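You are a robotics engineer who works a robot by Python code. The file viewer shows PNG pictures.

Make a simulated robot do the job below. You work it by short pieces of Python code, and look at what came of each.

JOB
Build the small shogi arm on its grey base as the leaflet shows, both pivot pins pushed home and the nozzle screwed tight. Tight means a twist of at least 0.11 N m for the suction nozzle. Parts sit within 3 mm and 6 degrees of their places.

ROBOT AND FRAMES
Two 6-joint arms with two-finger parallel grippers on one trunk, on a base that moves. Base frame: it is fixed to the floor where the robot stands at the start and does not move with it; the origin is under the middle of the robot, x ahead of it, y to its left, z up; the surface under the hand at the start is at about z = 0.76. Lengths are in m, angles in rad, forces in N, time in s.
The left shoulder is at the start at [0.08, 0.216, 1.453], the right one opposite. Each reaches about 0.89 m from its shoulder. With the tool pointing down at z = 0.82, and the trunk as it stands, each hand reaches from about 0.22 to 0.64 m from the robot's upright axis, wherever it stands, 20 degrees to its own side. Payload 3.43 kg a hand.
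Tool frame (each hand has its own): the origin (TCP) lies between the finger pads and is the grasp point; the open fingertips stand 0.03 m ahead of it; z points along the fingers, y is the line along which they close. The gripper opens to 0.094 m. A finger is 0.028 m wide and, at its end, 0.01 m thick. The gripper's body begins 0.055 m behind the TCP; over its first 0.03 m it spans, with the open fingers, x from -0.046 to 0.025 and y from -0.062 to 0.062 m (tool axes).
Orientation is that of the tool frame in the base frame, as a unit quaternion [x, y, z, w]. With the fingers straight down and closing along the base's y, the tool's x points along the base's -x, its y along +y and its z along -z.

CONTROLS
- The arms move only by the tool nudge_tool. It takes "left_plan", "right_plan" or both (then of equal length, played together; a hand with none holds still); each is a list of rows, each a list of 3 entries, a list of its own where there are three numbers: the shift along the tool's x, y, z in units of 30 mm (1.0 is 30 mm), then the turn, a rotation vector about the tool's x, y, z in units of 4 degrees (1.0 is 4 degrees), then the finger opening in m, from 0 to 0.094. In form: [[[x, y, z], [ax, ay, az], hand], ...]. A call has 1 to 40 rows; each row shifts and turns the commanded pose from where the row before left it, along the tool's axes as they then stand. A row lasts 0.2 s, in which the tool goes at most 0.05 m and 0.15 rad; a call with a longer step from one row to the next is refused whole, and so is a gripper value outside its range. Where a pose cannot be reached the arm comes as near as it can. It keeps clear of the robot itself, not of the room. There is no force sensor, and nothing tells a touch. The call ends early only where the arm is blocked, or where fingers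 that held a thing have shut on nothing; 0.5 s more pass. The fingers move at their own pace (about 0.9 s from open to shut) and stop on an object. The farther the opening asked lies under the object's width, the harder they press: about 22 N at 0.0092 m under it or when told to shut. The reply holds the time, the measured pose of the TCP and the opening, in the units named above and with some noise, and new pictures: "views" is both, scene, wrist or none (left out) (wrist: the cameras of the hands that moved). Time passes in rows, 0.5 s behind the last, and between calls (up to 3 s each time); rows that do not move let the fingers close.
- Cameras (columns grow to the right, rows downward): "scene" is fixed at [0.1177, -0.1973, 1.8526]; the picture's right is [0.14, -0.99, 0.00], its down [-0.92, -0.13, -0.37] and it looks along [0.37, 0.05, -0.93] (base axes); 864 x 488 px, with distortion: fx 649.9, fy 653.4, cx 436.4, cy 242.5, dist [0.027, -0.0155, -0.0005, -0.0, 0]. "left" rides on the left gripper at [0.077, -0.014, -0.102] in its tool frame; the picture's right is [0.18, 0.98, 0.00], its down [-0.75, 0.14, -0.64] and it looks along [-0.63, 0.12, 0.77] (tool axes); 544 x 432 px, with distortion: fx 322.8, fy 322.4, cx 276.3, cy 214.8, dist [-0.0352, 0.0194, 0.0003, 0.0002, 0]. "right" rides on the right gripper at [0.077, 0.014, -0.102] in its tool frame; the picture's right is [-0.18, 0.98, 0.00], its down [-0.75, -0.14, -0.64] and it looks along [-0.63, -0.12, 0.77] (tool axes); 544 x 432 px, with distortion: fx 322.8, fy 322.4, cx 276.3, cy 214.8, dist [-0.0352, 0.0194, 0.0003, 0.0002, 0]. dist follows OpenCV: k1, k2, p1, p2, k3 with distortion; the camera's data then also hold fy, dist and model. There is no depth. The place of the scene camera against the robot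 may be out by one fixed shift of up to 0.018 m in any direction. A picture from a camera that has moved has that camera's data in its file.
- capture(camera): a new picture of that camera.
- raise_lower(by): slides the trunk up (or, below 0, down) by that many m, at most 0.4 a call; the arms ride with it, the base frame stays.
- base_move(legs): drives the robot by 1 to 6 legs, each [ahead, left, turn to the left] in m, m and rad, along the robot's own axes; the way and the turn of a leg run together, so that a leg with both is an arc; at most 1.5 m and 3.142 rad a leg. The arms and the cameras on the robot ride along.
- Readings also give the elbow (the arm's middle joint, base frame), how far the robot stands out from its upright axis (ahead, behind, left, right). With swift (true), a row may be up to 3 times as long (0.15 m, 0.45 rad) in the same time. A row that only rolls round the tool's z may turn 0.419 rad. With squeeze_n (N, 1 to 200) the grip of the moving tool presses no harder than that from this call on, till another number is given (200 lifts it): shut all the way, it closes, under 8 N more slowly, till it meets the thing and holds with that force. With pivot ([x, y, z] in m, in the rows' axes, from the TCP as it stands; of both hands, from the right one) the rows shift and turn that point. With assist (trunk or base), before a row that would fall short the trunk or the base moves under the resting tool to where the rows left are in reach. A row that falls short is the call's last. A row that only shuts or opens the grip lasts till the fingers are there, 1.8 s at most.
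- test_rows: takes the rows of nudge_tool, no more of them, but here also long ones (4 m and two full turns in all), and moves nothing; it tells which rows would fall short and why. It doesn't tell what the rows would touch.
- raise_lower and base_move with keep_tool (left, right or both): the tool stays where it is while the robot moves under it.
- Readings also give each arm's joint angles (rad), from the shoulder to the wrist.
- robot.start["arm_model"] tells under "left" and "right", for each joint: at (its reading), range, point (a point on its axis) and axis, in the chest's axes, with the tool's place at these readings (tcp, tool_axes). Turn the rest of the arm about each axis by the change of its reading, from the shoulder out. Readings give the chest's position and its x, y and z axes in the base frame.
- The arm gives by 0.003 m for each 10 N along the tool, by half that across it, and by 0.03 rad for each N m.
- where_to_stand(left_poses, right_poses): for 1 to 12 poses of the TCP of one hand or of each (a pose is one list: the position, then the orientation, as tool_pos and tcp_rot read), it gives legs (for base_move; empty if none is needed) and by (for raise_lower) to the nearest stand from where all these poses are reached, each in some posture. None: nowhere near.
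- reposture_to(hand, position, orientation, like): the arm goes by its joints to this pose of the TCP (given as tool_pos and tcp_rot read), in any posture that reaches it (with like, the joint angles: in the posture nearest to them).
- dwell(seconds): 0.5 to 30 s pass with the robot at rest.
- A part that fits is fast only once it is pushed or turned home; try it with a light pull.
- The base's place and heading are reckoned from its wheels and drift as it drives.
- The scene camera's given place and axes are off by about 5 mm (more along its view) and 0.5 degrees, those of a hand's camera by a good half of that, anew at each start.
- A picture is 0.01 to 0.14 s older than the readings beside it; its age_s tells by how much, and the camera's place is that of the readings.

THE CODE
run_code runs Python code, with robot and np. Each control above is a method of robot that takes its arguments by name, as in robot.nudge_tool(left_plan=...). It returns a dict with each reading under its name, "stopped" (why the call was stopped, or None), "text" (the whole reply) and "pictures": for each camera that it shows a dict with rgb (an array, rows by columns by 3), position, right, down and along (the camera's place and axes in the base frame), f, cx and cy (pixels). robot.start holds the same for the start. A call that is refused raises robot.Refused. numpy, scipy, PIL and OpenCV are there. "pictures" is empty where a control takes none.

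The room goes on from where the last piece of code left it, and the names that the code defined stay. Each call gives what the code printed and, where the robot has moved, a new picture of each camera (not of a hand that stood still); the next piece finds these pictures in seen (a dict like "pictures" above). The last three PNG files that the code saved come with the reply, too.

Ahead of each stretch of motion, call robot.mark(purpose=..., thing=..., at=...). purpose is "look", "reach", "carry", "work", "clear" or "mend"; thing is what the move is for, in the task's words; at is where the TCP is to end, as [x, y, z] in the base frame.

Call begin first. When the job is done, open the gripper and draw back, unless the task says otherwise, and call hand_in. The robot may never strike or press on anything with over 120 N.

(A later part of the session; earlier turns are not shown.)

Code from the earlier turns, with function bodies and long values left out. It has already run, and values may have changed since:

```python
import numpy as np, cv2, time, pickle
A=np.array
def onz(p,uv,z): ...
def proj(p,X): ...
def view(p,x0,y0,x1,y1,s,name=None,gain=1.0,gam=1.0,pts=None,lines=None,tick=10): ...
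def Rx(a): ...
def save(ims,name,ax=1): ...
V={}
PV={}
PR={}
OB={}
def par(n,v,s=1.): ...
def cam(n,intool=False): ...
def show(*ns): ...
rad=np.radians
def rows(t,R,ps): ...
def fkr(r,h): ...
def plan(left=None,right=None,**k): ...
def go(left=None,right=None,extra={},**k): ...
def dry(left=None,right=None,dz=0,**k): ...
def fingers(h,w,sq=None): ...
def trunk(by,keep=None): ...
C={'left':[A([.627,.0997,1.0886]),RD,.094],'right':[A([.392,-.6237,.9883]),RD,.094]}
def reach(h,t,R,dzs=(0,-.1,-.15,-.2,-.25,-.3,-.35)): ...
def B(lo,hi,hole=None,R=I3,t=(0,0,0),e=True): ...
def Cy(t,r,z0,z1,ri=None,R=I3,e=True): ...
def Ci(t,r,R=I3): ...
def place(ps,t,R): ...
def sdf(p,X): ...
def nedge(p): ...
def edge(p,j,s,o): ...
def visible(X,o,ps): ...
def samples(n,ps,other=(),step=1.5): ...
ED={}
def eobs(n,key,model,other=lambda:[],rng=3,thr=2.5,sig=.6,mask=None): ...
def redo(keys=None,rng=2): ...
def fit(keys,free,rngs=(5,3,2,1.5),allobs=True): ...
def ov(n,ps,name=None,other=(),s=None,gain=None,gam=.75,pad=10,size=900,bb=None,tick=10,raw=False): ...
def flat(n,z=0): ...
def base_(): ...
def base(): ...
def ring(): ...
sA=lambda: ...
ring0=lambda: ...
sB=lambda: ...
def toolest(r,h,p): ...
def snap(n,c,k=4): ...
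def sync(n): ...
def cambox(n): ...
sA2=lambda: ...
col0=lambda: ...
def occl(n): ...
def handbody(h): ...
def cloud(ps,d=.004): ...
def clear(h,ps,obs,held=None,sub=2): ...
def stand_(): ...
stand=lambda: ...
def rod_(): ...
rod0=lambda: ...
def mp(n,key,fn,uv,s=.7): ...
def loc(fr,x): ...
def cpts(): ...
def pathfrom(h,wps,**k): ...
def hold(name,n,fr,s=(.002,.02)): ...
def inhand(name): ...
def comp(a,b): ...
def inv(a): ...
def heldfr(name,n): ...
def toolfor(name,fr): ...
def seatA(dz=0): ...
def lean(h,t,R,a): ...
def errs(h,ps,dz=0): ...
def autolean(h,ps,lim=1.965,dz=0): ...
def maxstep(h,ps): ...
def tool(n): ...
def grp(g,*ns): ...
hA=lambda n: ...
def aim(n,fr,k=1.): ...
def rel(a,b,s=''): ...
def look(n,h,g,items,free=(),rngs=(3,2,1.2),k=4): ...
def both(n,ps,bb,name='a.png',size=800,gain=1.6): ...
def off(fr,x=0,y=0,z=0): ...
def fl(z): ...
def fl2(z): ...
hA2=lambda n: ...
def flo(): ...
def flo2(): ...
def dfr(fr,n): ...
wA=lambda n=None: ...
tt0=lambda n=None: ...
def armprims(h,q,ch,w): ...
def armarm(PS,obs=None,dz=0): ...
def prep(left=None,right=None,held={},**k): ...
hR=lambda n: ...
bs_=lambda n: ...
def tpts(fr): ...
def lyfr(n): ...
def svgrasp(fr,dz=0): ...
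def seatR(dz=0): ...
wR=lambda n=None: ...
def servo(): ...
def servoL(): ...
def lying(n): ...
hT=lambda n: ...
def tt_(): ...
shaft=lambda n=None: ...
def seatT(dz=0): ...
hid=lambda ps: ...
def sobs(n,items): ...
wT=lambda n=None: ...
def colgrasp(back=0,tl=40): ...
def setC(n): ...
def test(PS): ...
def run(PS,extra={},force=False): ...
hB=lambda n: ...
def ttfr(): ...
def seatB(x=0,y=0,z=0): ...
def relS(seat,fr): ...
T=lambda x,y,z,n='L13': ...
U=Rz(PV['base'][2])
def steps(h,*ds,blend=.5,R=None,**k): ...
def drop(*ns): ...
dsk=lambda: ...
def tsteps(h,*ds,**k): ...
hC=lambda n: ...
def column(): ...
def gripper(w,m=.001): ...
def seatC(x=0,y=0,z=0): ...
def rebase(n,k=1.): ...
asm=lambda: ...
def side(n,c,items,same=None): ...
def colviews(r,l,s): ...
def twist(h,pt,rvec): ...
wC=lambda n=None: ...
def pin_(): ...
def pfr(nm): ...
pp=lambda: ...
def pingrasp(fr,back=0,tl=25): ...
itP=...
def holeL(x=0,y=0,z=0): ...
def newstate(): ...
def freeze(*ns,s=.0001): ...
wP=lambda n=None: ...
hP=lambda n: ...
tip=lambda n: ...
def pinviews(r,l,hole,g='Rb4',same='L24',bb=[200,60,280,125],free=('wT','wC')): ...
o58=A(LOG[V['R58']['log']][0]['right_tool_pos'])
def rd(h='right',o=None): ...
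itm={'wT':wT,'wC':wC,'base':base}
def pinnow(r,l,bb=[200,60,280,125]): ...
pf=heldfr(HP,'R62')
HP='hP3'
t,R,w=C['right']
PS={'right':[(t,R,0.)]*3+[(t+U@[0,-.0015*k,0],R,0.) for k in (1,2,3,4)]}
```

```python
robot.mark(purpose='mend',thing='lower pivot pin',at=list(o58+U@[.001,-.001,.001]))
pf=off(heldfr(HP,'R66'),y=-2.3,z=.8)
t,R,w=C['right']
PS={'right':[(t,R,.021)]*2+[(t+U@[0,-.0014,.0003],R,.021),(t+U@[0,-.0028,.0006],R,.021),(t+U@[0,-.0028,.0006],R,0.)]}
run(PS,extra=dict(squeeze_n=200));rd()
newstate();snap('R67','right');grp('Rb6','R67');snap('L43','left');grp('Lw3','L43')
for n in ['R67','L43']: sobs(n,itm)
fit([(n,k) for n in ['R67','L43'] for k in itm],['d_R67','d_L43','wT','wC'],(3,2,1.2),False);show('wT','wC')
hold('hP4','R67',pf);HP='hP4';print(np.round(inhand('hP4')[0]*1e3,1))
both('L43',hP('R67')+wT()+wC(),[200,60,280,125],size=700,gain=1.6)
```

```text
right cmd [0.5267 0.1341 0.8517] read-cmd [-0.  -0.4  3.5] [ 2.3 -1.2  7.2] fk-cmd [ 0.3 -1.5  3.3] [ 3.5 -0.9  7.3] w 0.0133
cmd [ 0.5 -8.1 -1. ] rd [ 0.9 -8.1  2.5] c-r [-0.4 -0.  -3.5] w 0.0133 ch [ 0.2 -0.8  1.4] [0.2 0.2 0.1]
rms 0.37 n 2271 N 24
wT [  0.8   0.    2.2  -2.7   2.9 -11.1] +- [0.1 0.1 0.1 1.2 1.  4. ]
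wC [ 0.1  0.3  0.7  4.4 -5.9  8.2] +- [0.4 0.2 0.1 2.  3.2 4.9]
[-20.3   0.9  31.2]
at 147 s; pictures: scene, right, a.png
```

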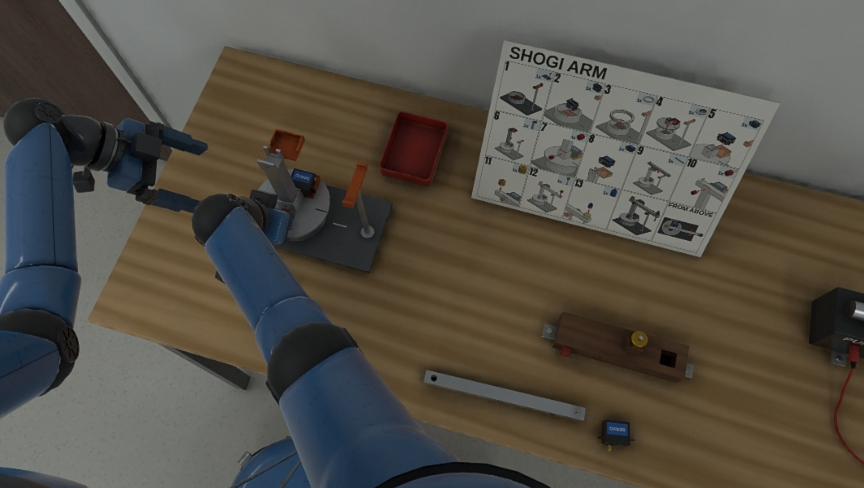

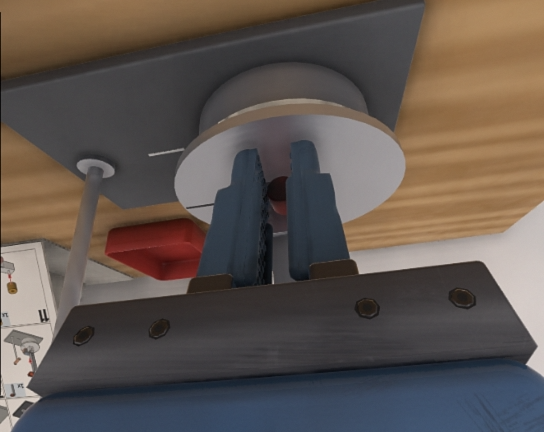

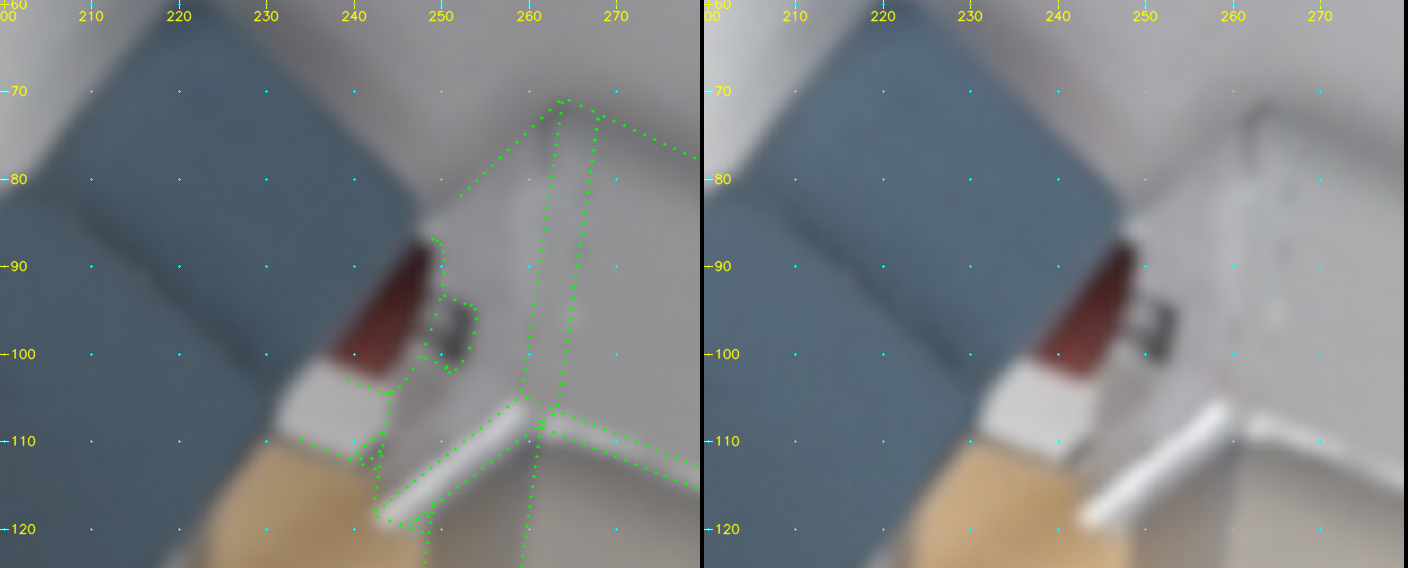

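```python
pf2=off(pf,y=-1.0,z=-.7);hold('hP4','R67',(pf2[0],pf2[1]@Rx(rad(2.5))))
steps('right',(0,-12.5,0,5),blend=.3);rd()
pinnow('R68','L44')
```

```text
right cmd [0.5143 0.1358 0.8517] read-cmd [ 1.8 -0.5  2.4] [ 2.3 -1.2  7.2] fk-cmd [ 1.  -0.9  2.1] [ 1.1 -0.1  7.9] w 0.0132
cmd [  0.5 -20.6  -1. ] rd [  0.8 -18.8   1.4] c-r [-0.3 -1.8 -2.4] w 0.0132 ch [ 0.1 -0.9  1.4] [0.2 0.1 0. ]
rms 0.37 n 2435 N 24
wT [ 0.7  0.1  2.2 -1.1  2.  -9.7] +- [0.1 0.1 0.1 1.3 1.  3.8]
wC [-0.1  0.   0.9  2.2 -4.4  9.5] +- [0.2 0.1 0.1 2.  3.1 4.7]
head(if no slip) mm [ -0.13 -17.9   -2.03] deg [2.57 0.15 0.66]
tip mm [-0.31 -1.92 -1.31] deg [2.57 0.15 0.66]
at 148 s; pictures: scene, right, a.png
```

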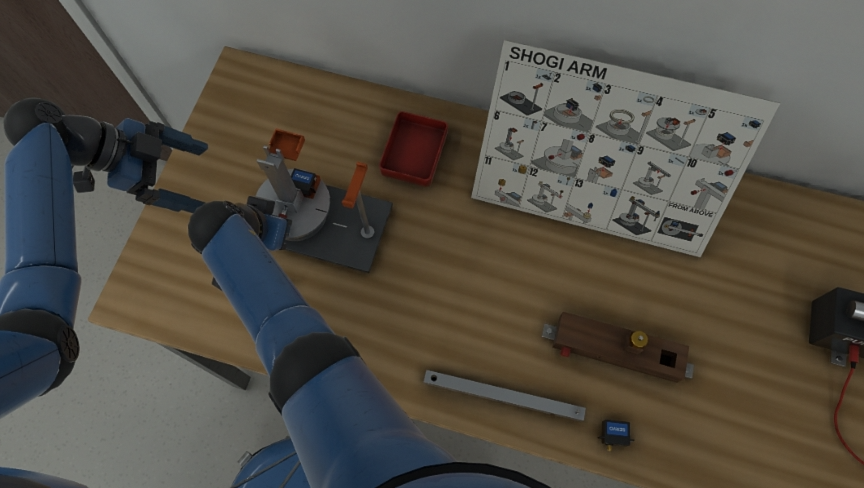

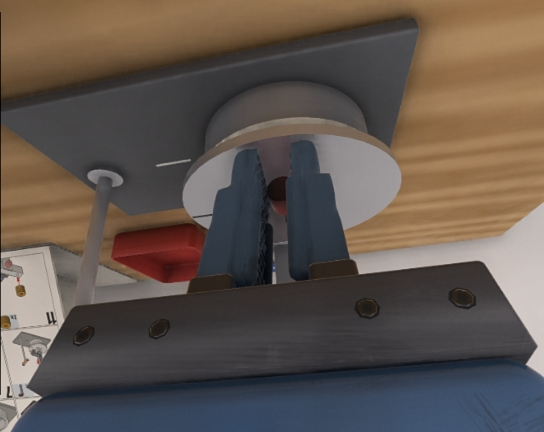

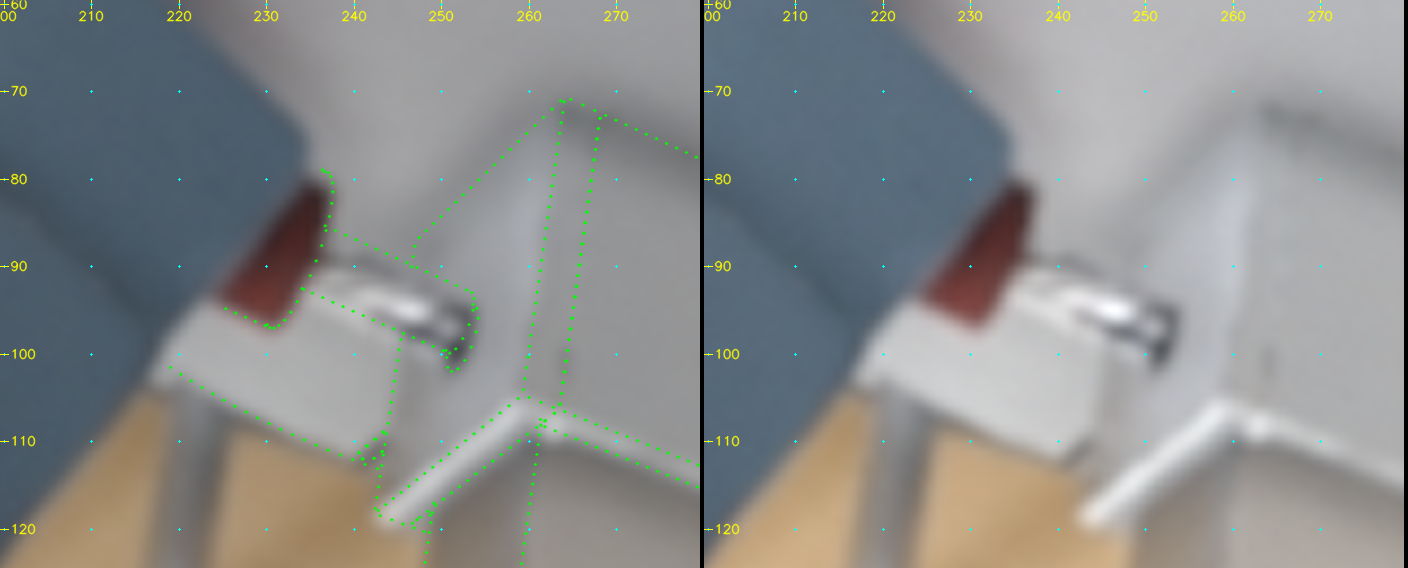

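```python
robot.mark(purpose='work',thing='lower pivot pin',at=list(o58+U@[.001,-.002,.002]))
t1,R1=twist('right',tip('R68')[0],U[:,0]*rad(-2.5))
t1=t1+U@[.0002,.002,.0005]
PS=prep(right=[(t1,R1,None,.003),(t1+U@[0,.013,0],None,None,.005),(t1+U@[0,.0205,0],None,None,.0025)],blend=.3)
run(PS);rd()
pinnow('R69','L45')
save([view(cam(n),238,82,274,122,12,gain=1.7) for n in ['L34','L41','L45']],'b.png')
```

```text
right 8 rows err 0.0000 margin [1.07 1.52 0.48 2.47 0.99 1.88] end [-0.76  0.64  0.52 -0.38 -0.95  1.1 ] elbow [ 0.26 -0.05  1.2 ] minz 1.18 maxdq 0.03
  step 0.004 0.026
right clear {'fing-base': (2.0, 7), 'fing-col': (6.3, 7), 'body-col': (8.6, 7)}
arm-arm 0.026 @7 links-obs 0.052 @7
right cmd [0.5374 0.1324 0.8542] read-cmd [-3.8  1.6  3.3] [-0.6  6.4  0.8] fk-cmd [-2.9  1.7  3.5] [1.2 4.3 2.2] w 0.0132
cmd [0.7 2.7 1.5] rd [-0.3 -1.3  4.8] c-r [ 1.   4.  -3.3] w 0.0132 ch [-1.8  0.4  1.1] [-1.5  0.4  0.2]
rms 0.37 n 2144 N 24
wT [  0.7   0.1   2.2  -3.6   2.9 -15.6] +- [0.1 0.1 0.1 1.2 1.  4. ]
wC [ 0.3 -0.   0.7  4.  -3.9 13.8] +- [0.4 0.2 0.1 2.  3.1 4.9]
head(if no slip) mm [-0.33 -0.66  0.28] deg [-0.1  -0.09  0.64]
tip mm [-0.51 15.33  0.25] deg [-0.1  -0.09  0.64]
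at 150 s; pictures: scene, right, a.png, b.png
```

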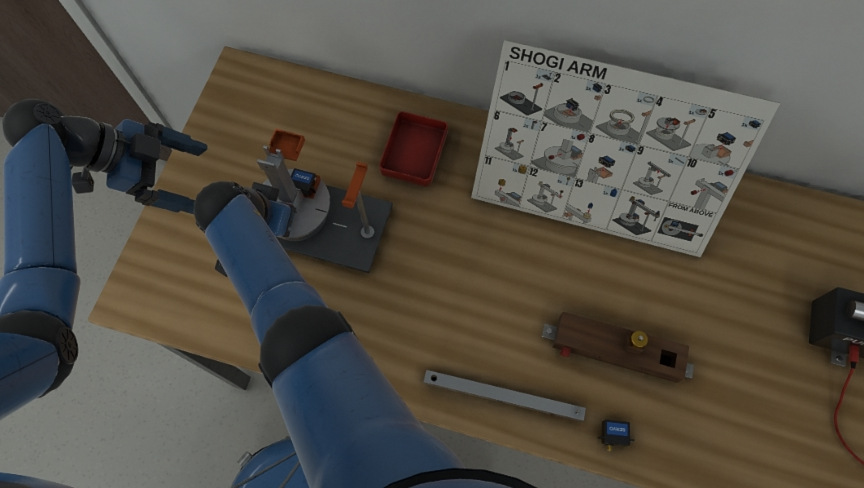

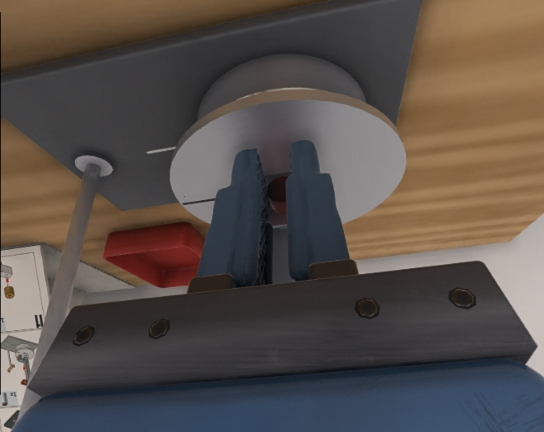

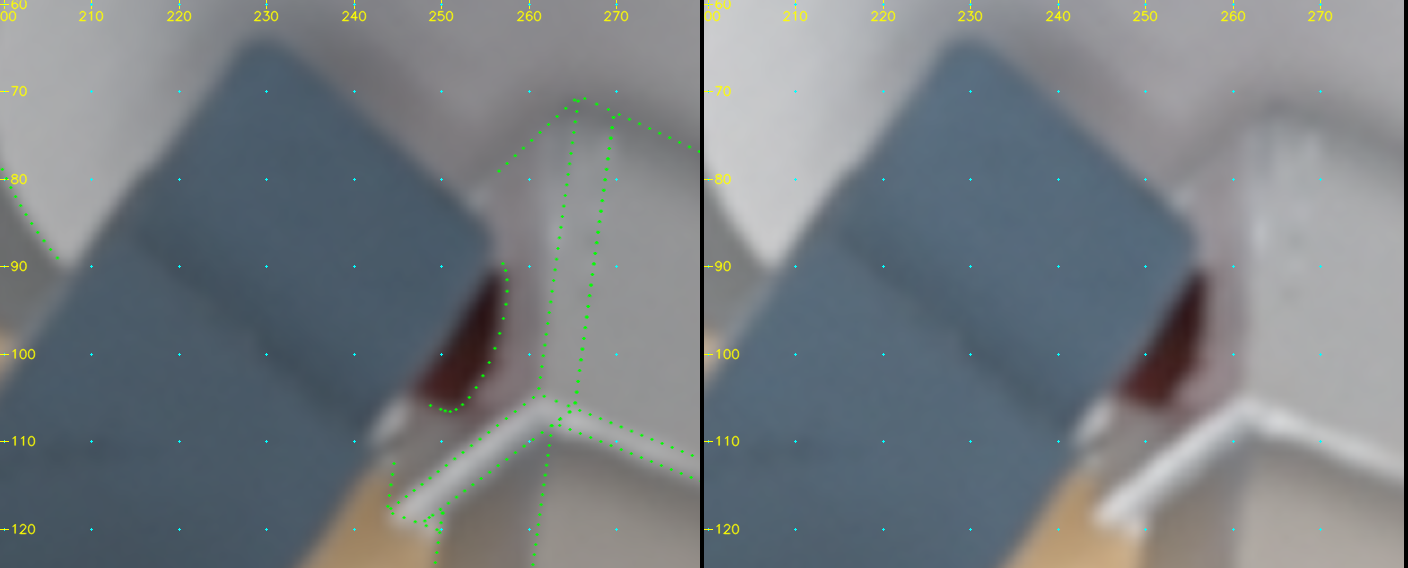

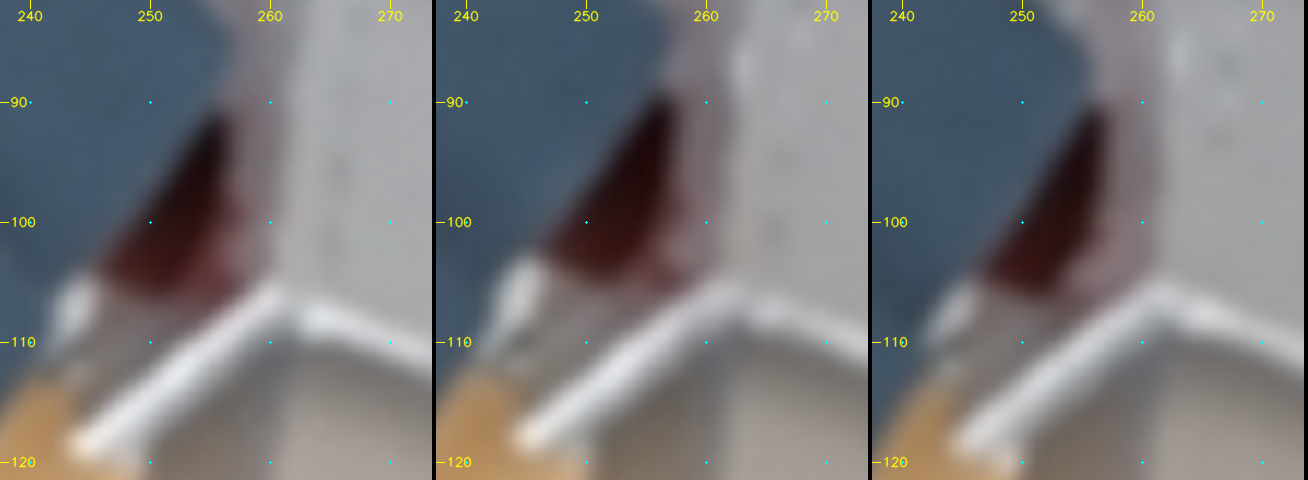

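```python
t,R,w=C['right']
t1=t+U@[0,-.0028,0];t2=t1-R[:,2]*.03+U@[0,-.002,0]
robot.mark(purpose='clear',thing='lower pivot pin',at=list(t2))
PS={'right':[(t1,R,0.),(t1,R,0.),(t1,R,.03)]+[(t1+(t2-t1)*a,R,.03) for a in (.25,.65,1)]}
run(PS);rd()
newstate()
for k in [k for k in OB if isinstance(k,tuple) and k[1]=='wP']: OB.pop(k);ED.pop(k,None)
snap('R70','right');snap('L46','left');snap('S20','scene');grp('Rb6','R70');grp('Lw3','L46')
itmP={'wT':wT,'wC':wC,'base':base,'wP':wP}
for n in ['R70','L46','S20']: sobs(n,itmP)
ks=[(n,k) for n in ['R70','L46','S20'] for k in itmP]
fit(ks,['d_R70','d_L46'],(4,),False)
fit(ks,['d_R70','d_L46','d_S20','wT','wC','wP'],(3,2,1.2),False);show('wT','wC','wP')
both('L46',wP()+wT()+wC(),[220,60,300,125],size=700,gain=1.6)
both('R70',wP()+wT()+wC(),[240,130,330,220],name='b.png',size=700,gain=1.6)
save([view(cam(n),230,78,274,122,12,gain=1.7) for n in ['L36','L46']],'c.png')
```

```text
right cmd [0.5212 0.1348 0.8819] read-cmd [-0.1  0.1  2.2] [ 2.9 -0.1  1.5] fk-cmd [-1.1 -0.1  2.7] [ 0.2 -0.3  3.8] w 0.0298
cmd [  0.5 -13.6  29.2] rd [  0.5 -13.8  31.4] c-r [ 0.   0.1 -2.2] w 0.0298 ch [0.  0.4 2.3] [0.  0.1 0. ]
rms 0.45 n 2693 N 12
rms 0.36 n 2727 N 36
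wT [  0.8   0.    2.2  -3.3   3.  -13.9] +- [0.1 0.1 0.1 1.3 1.2 3. ]
wC [ 0.3  0.1  0.7  5.1 -5.5 14. ] +- [0.2 0.1 0.1 1.7 2.2 4.1]
wP [ 0.2 -0.7 -0.6  5.3  0.   9. ] +- [ 0.1  0.2  0.2 16.   0.  13.1]
at 152 s; pictures: scene, right, a.png, b.png, c.png
```

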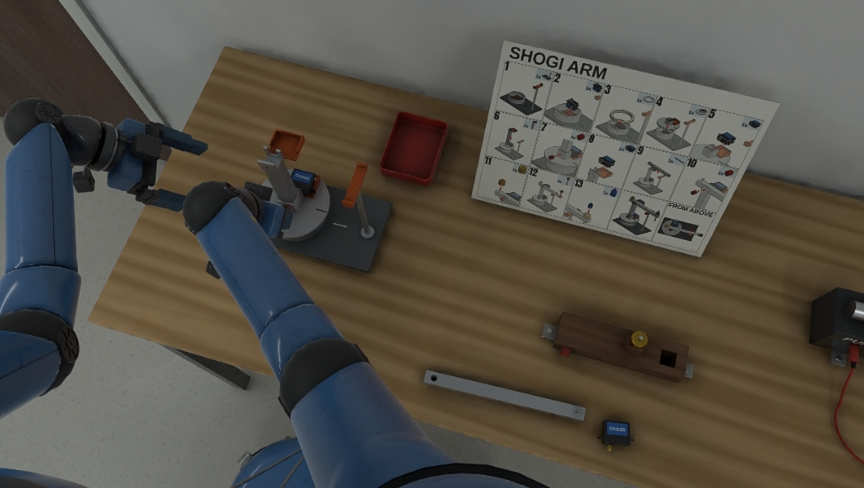

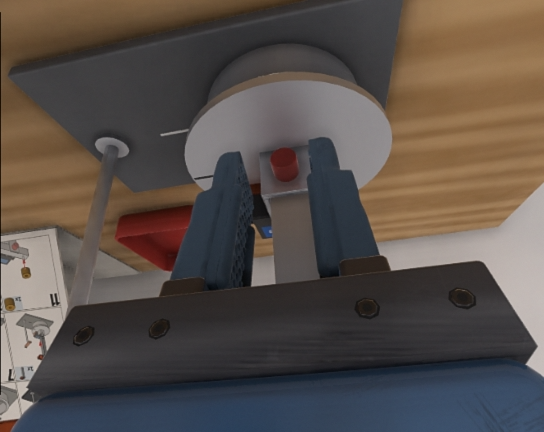

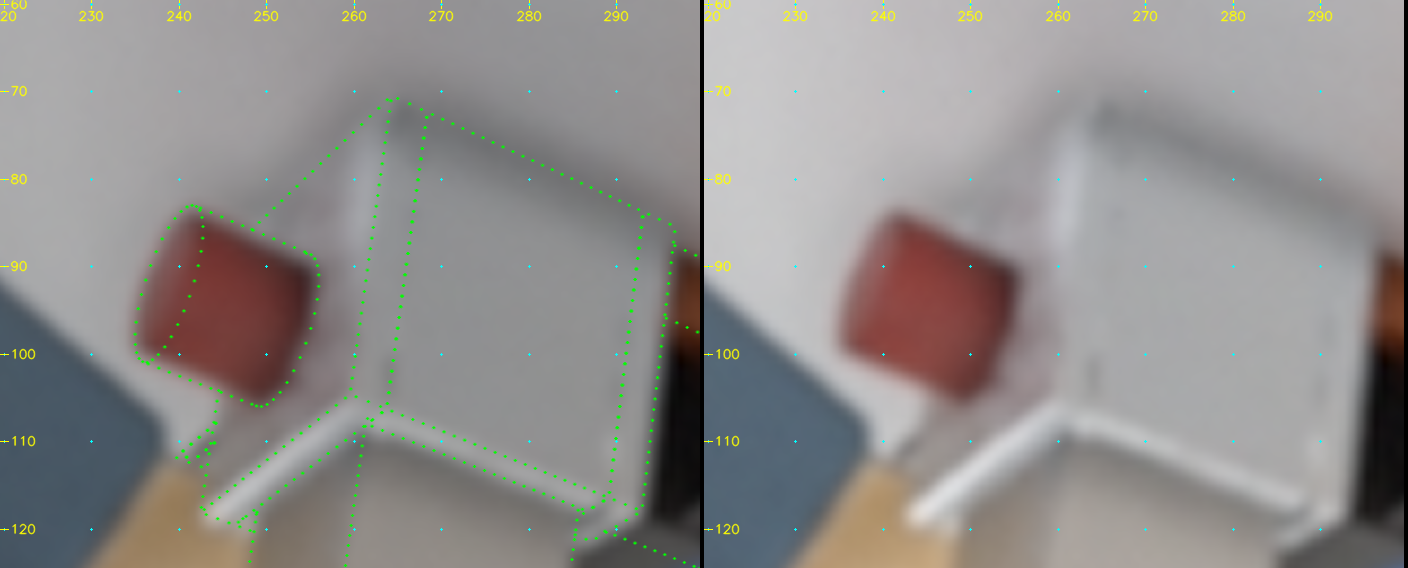

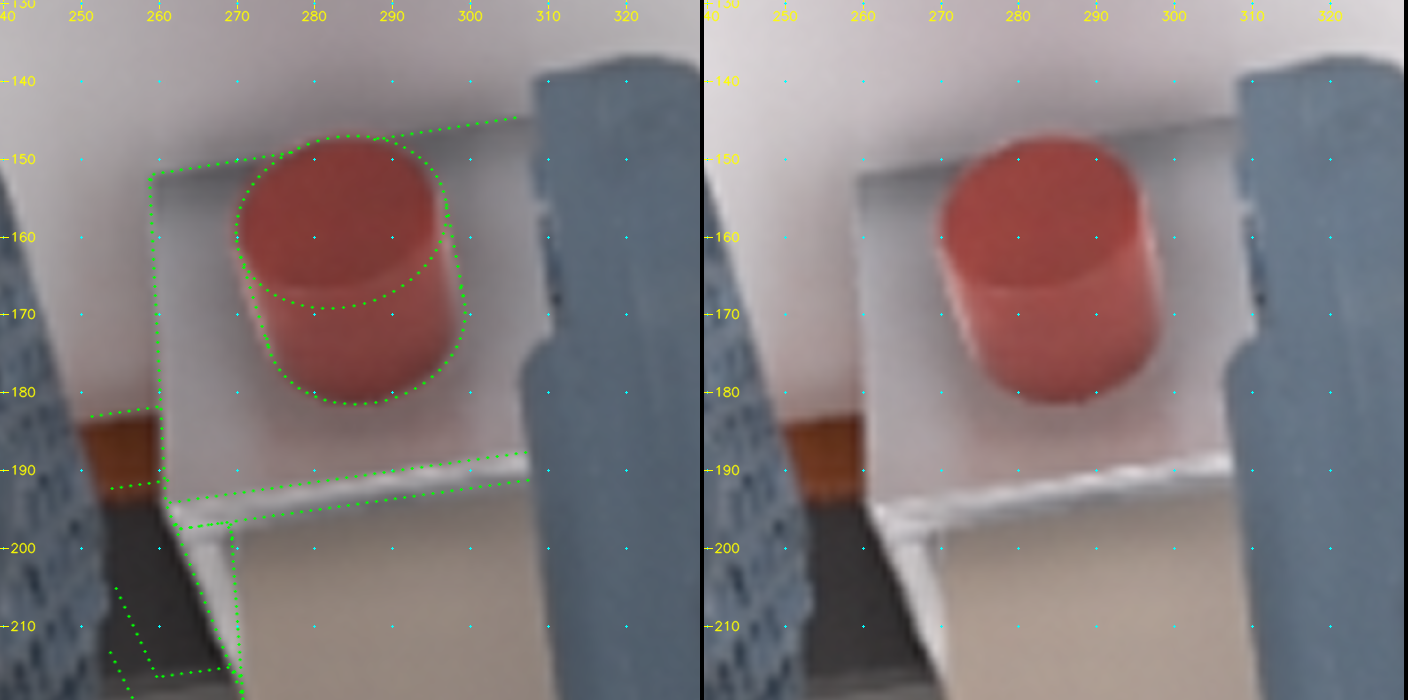

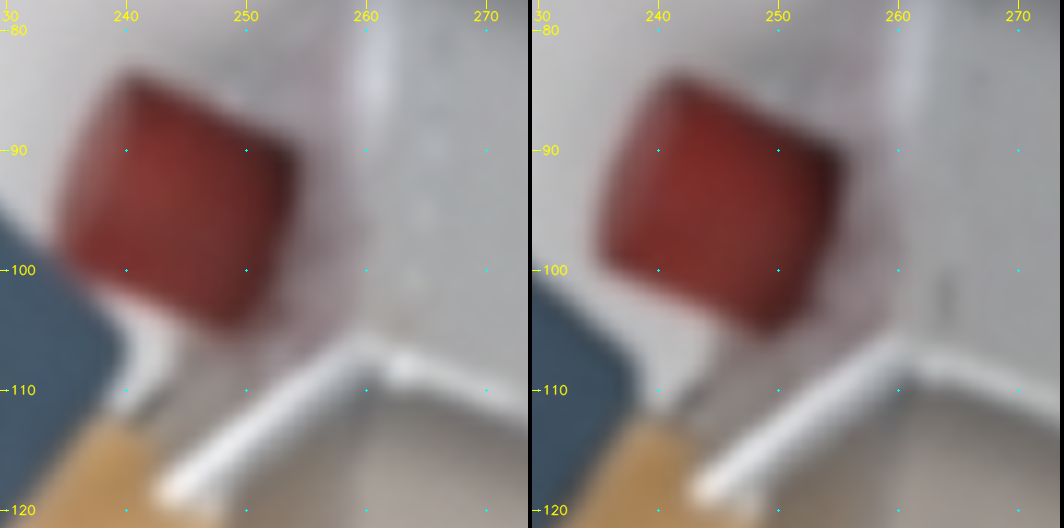

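```python
drop('R60','L36','S19','R61','L37','R63','L39','R67','L43')
p=onz(cam('S20'),[617,431],.78);print(p,PV['sB'])
par('sC',[p[0],p[1],PV['sB'][2]],[.02,.02,.5])
print(lyfr('sB'))
both('S20',lying('sC'),[590,405,645,460],size=600)
view(cam('S20'),415,355,600,430,9,'b.png',gain=1.5)
vs=[n for n in V if n.startswith('R') and 0<proj(cam(n),A([.3,-.35,.77]))[0]<544 and 0<proj(cam(n),A([.3,-.35,.77]))[1]<280]
print([(n,np.round(proj(cam(n),A([.3,-.35,.77]))),round(np.linalg.norm(A(cam(n)['position'])-[.3,-.35,.77]),2)) for n in vs])
view(cam('R45'),0,0,544,300,3,'c.png',gain=1.3,tick=50)
```

```text
[ 0.2801 -0.4604  0.78  ] [0.3882 0.2881 0.3109]
(array([0.3934, 0.272 , 0.769 ]), array([[ 0.9521, -0.    , -0.3059],
       [ 0.3059,  0.    ,  0.9521],
       [ 0.    , -1.    ,  0.    ]]))
[('R45', array([448.,  46.]), np.float64(0.12))]
at 152 s; pictures: a.png, b.png, c.png
```

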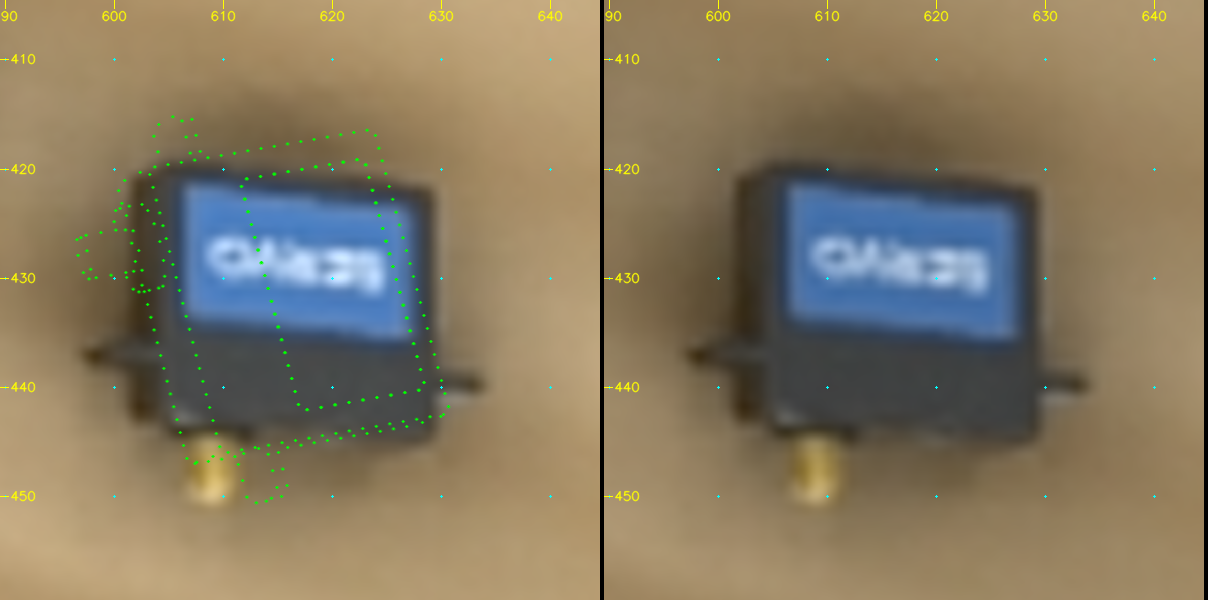

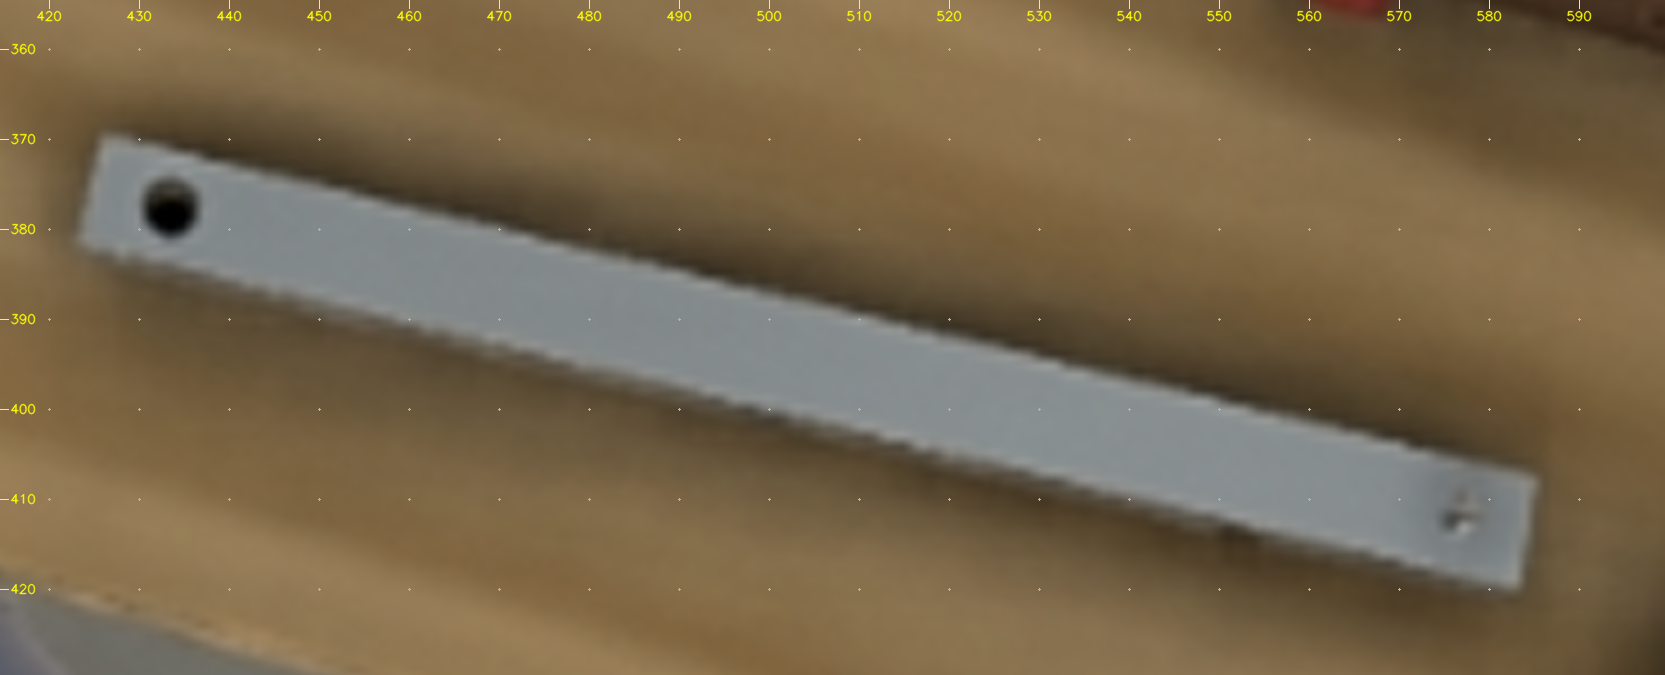

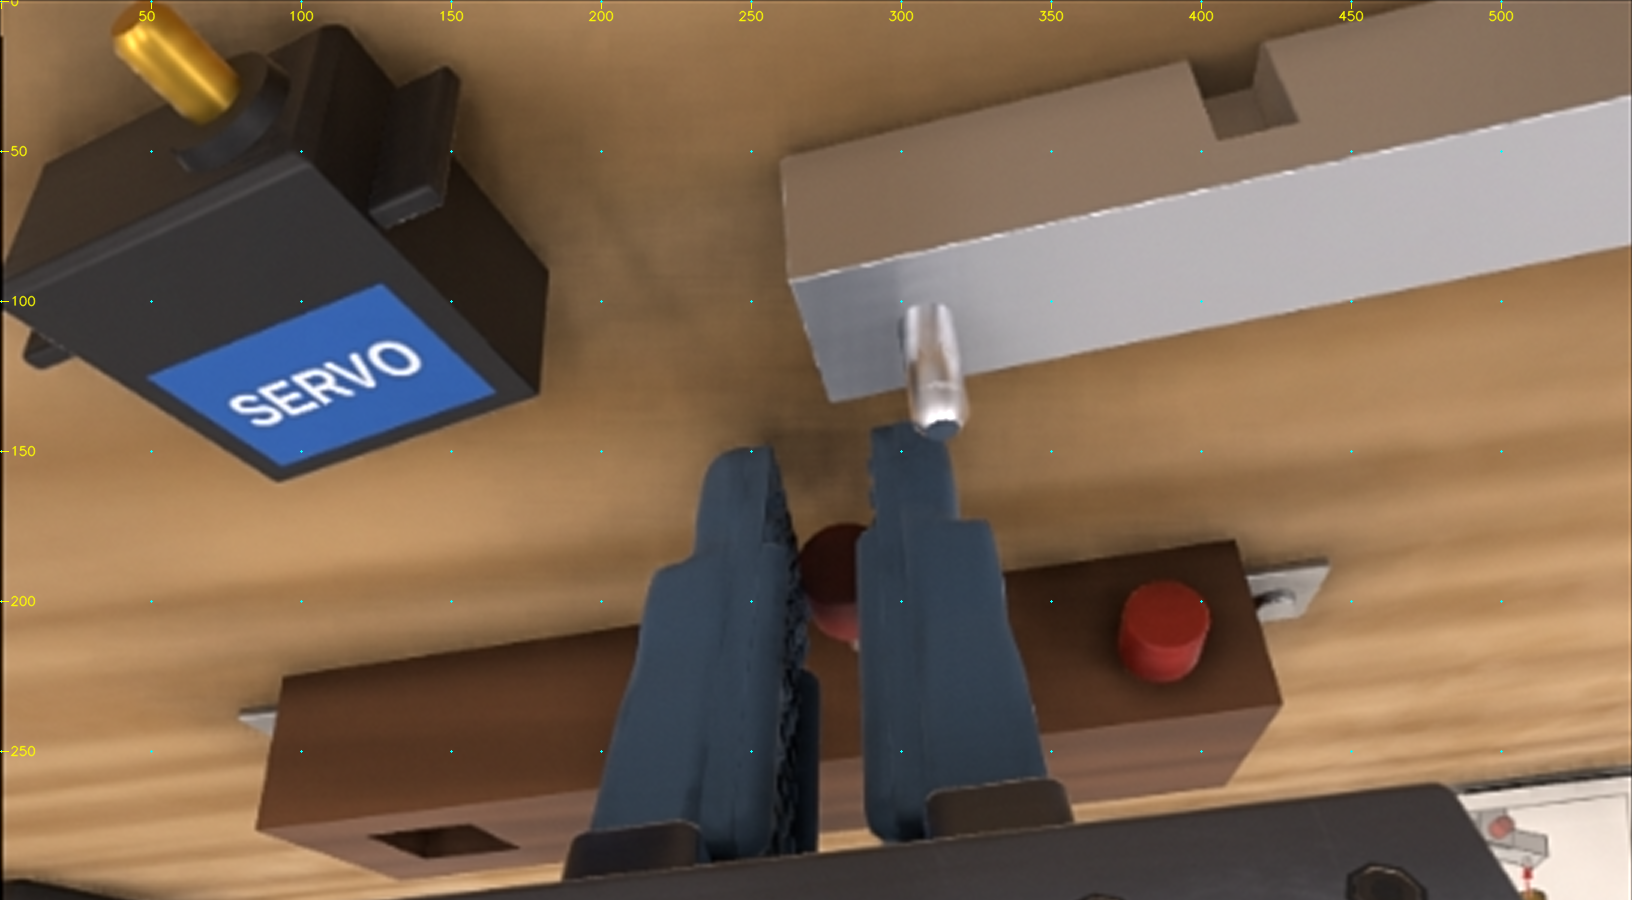

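```python
par('sC',[.2795,-.4605,rad(93)],[.02,.02,.5])
a=onz(cam('S20'),[433.5,377.5],.78);b=onz(cam('S20'),[575,411],.78);ex=(a-b)/np.linalg.norm(a-b);o=b+ex*.04
print(a,b,np.linalg.norm(a-b))
par('bo',[o[0],o[1],np.arctan2(ex[1],ex[0])],[.02,.02,.2])
par('bm',A([-54,210,20,20,-40,3,16,195,5,3.6,8,14])*1e-3,.005)
def boom_():
    x0,x1,W,H,xp,rp,hp,xh,rh,sw,sd,sh=PV['bm']
    return [B([x0,-W/2,0],[x1,W/2,H]),Cy([xp,0,H],rp,0,hp),Ci([xh,0,H],rh),B([-sw,W/2,0],[sw,W/2+.00005,sh])]
boom0=lambda n=None:place(boom_(),*flat('bo'))
both('S20',lying('sC')+boom0(),[540,385,645,460],size=900)
ov('R45',lying('sC')+boom0(),'b.png',size=1600,bb=[0,0,544,200])
```

```text
[ 0.3207 -0.1618  0.78  ] [ 0.301  -0.3932  0.78  ] 0.23217842313387166
at 152 s; pictures: a.png, b.png
```

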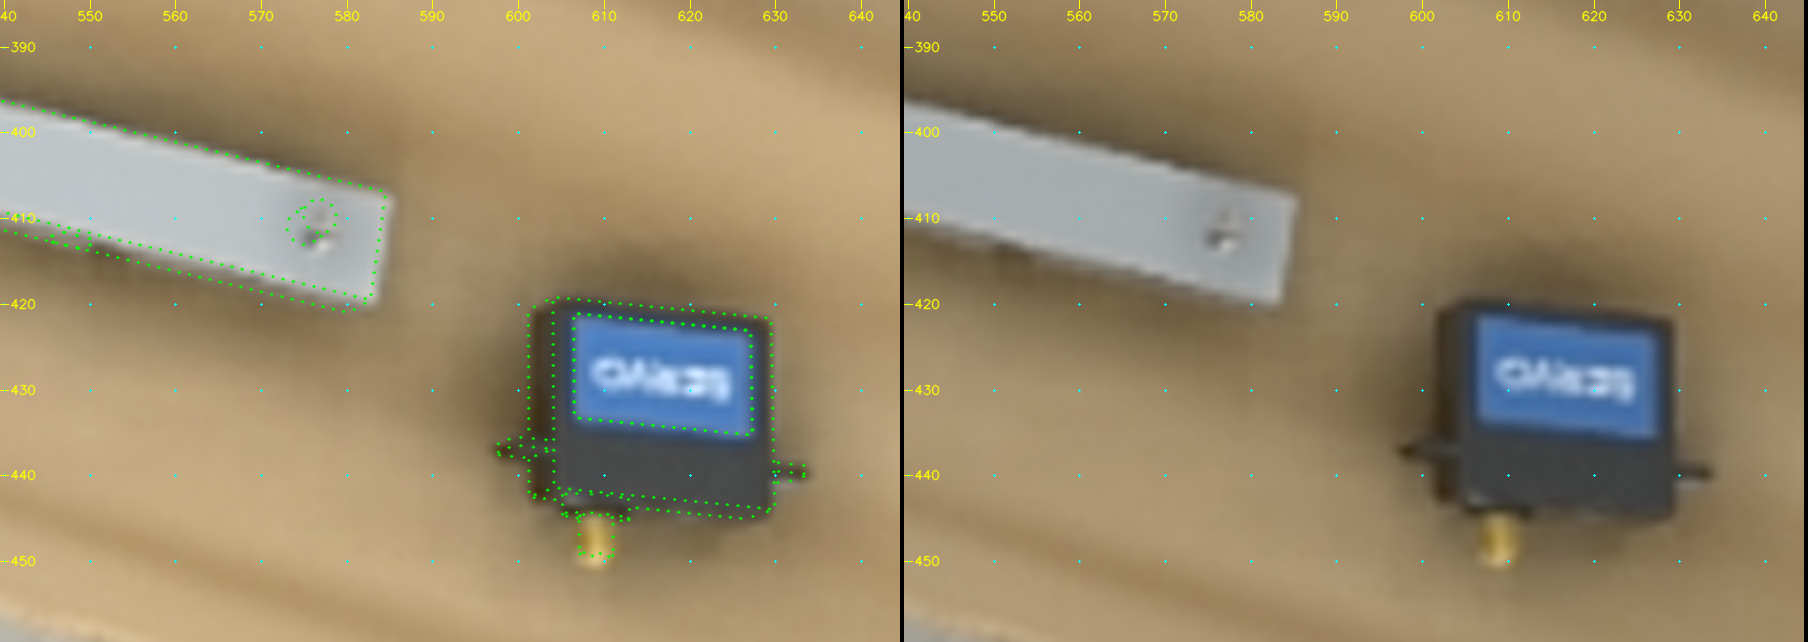

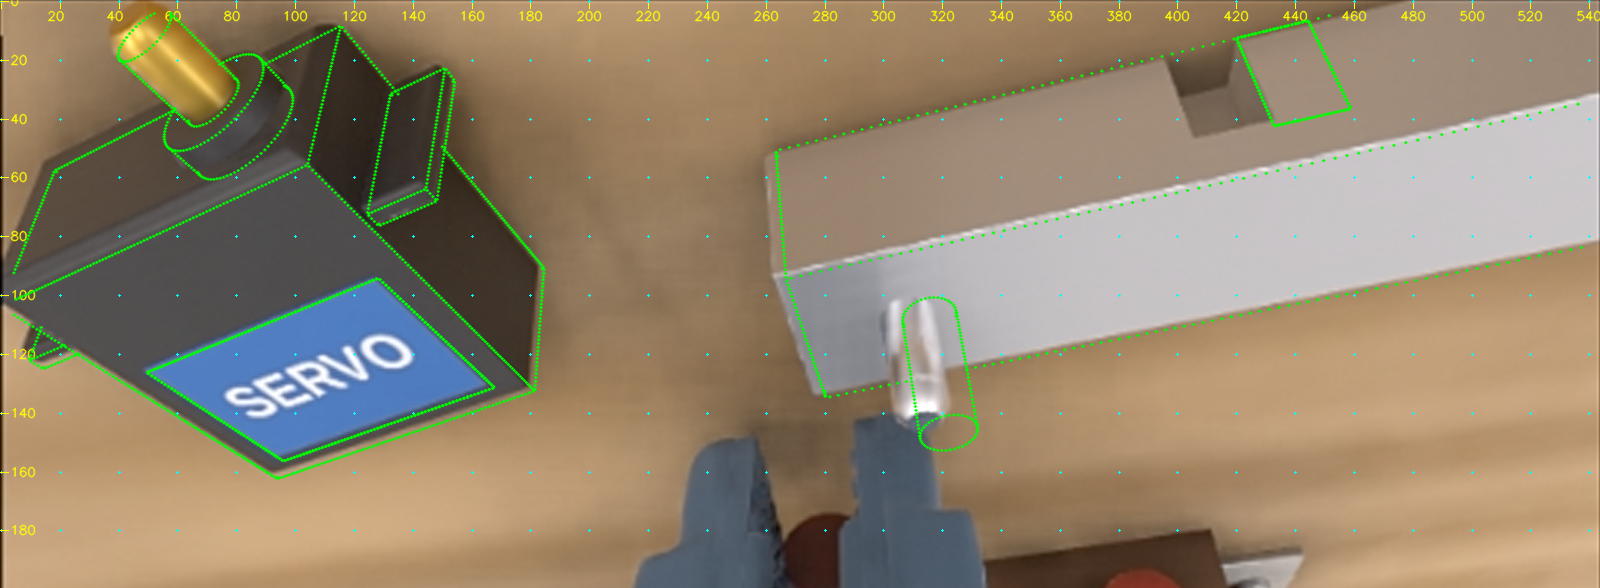

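```python
PV['bo'][:2]-=ex[:2]*.0075;PV['bm'][[0,1,4,6,7]]=A([-47.5,215,-34,14,200])*1e-3
PR['bo']=(PV['bo'].copy(),PR['bo'][1]);PR['bm']=(PV['bm'].copy(),PR['bm'][1])
sv_old=PV['sv'].copy();print(PR['sv'][1]*1e3)
print([k for k in OB if isinstance(k,tuple) and k[0] in('R45','S17')])
PV['sv'][10]=.0112
its={'sC':lambda:lying('sC'),'bo':boom0,'st':stand,'p1':itP['p1'] if False else (lambda:place(pin_(),*pfr('p1')))}
for n in ['R45','S20']: sobs(n,its)
ks=[(n,k) for n in ['R45','S20'] for k in its]
fit(ks,['sC','bo','d_R45'],(5,3),False)
PR['sv']=(PV['sv'].copy(),np.ones(12)*.0005)
fit(ks,['sC','bo','bm','sv','svl','d_R45'],(3,2,1.2),False);show('sC','bo','bm','sv','svl','d_R45')
both('S20',lying('sC')+boom0(),[540,385,645,460],size=900)
ov('R45',lying('sC')+boom0()+stand(),'b.png',size=1600,bb=[0,0,544,300])
both('S20',boom0(),[415,360,460,395],name='c.png',size=600)
```

```text
[0.1 0.1 0.1 0.1 0.1 0.1 0.1 0.1 0.1 0.1 0.1 0.1]
[('R45', 'st'), ('R45', 'p1')]
rms 0.45 n 2089 N 12
rms 0.28 n 1946 N 39
sC [ 279.  -460.8 1613.2] +- [0.1 0.1 1. ]
bo [ 303.3 -360.8 1482.5] +- [0.1 0.1 0.6]
bm [-47.8 214.9  20.1  19.7 -34.7   2.7  13.9 199.9   4.8   3.8   8.   13.8] +- [0.1 0.4 0.1 0.1 0.1 0.  0.1 0.4 0.3 0.  5.  0.1]
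sv [40.  19.7 33.4 53.9 25.2 26.9 10.1  6.   3.4  3.  11.1 18.3] +- [0.1 0.1 0.  0.2 0.1 0.1 0.1 0.  0.  0.  0.1 0.1]
svl [16.1  2.5 20.6] +- [0. 0. 0.]
d_R45 [ 0.1  0.3  0.3 -0.6  0.1  0.4] +- [0.1 0.1 0.1 0.4 0.8 0.6]
at 152 s; pictures: a.png, b.png, c.png
```

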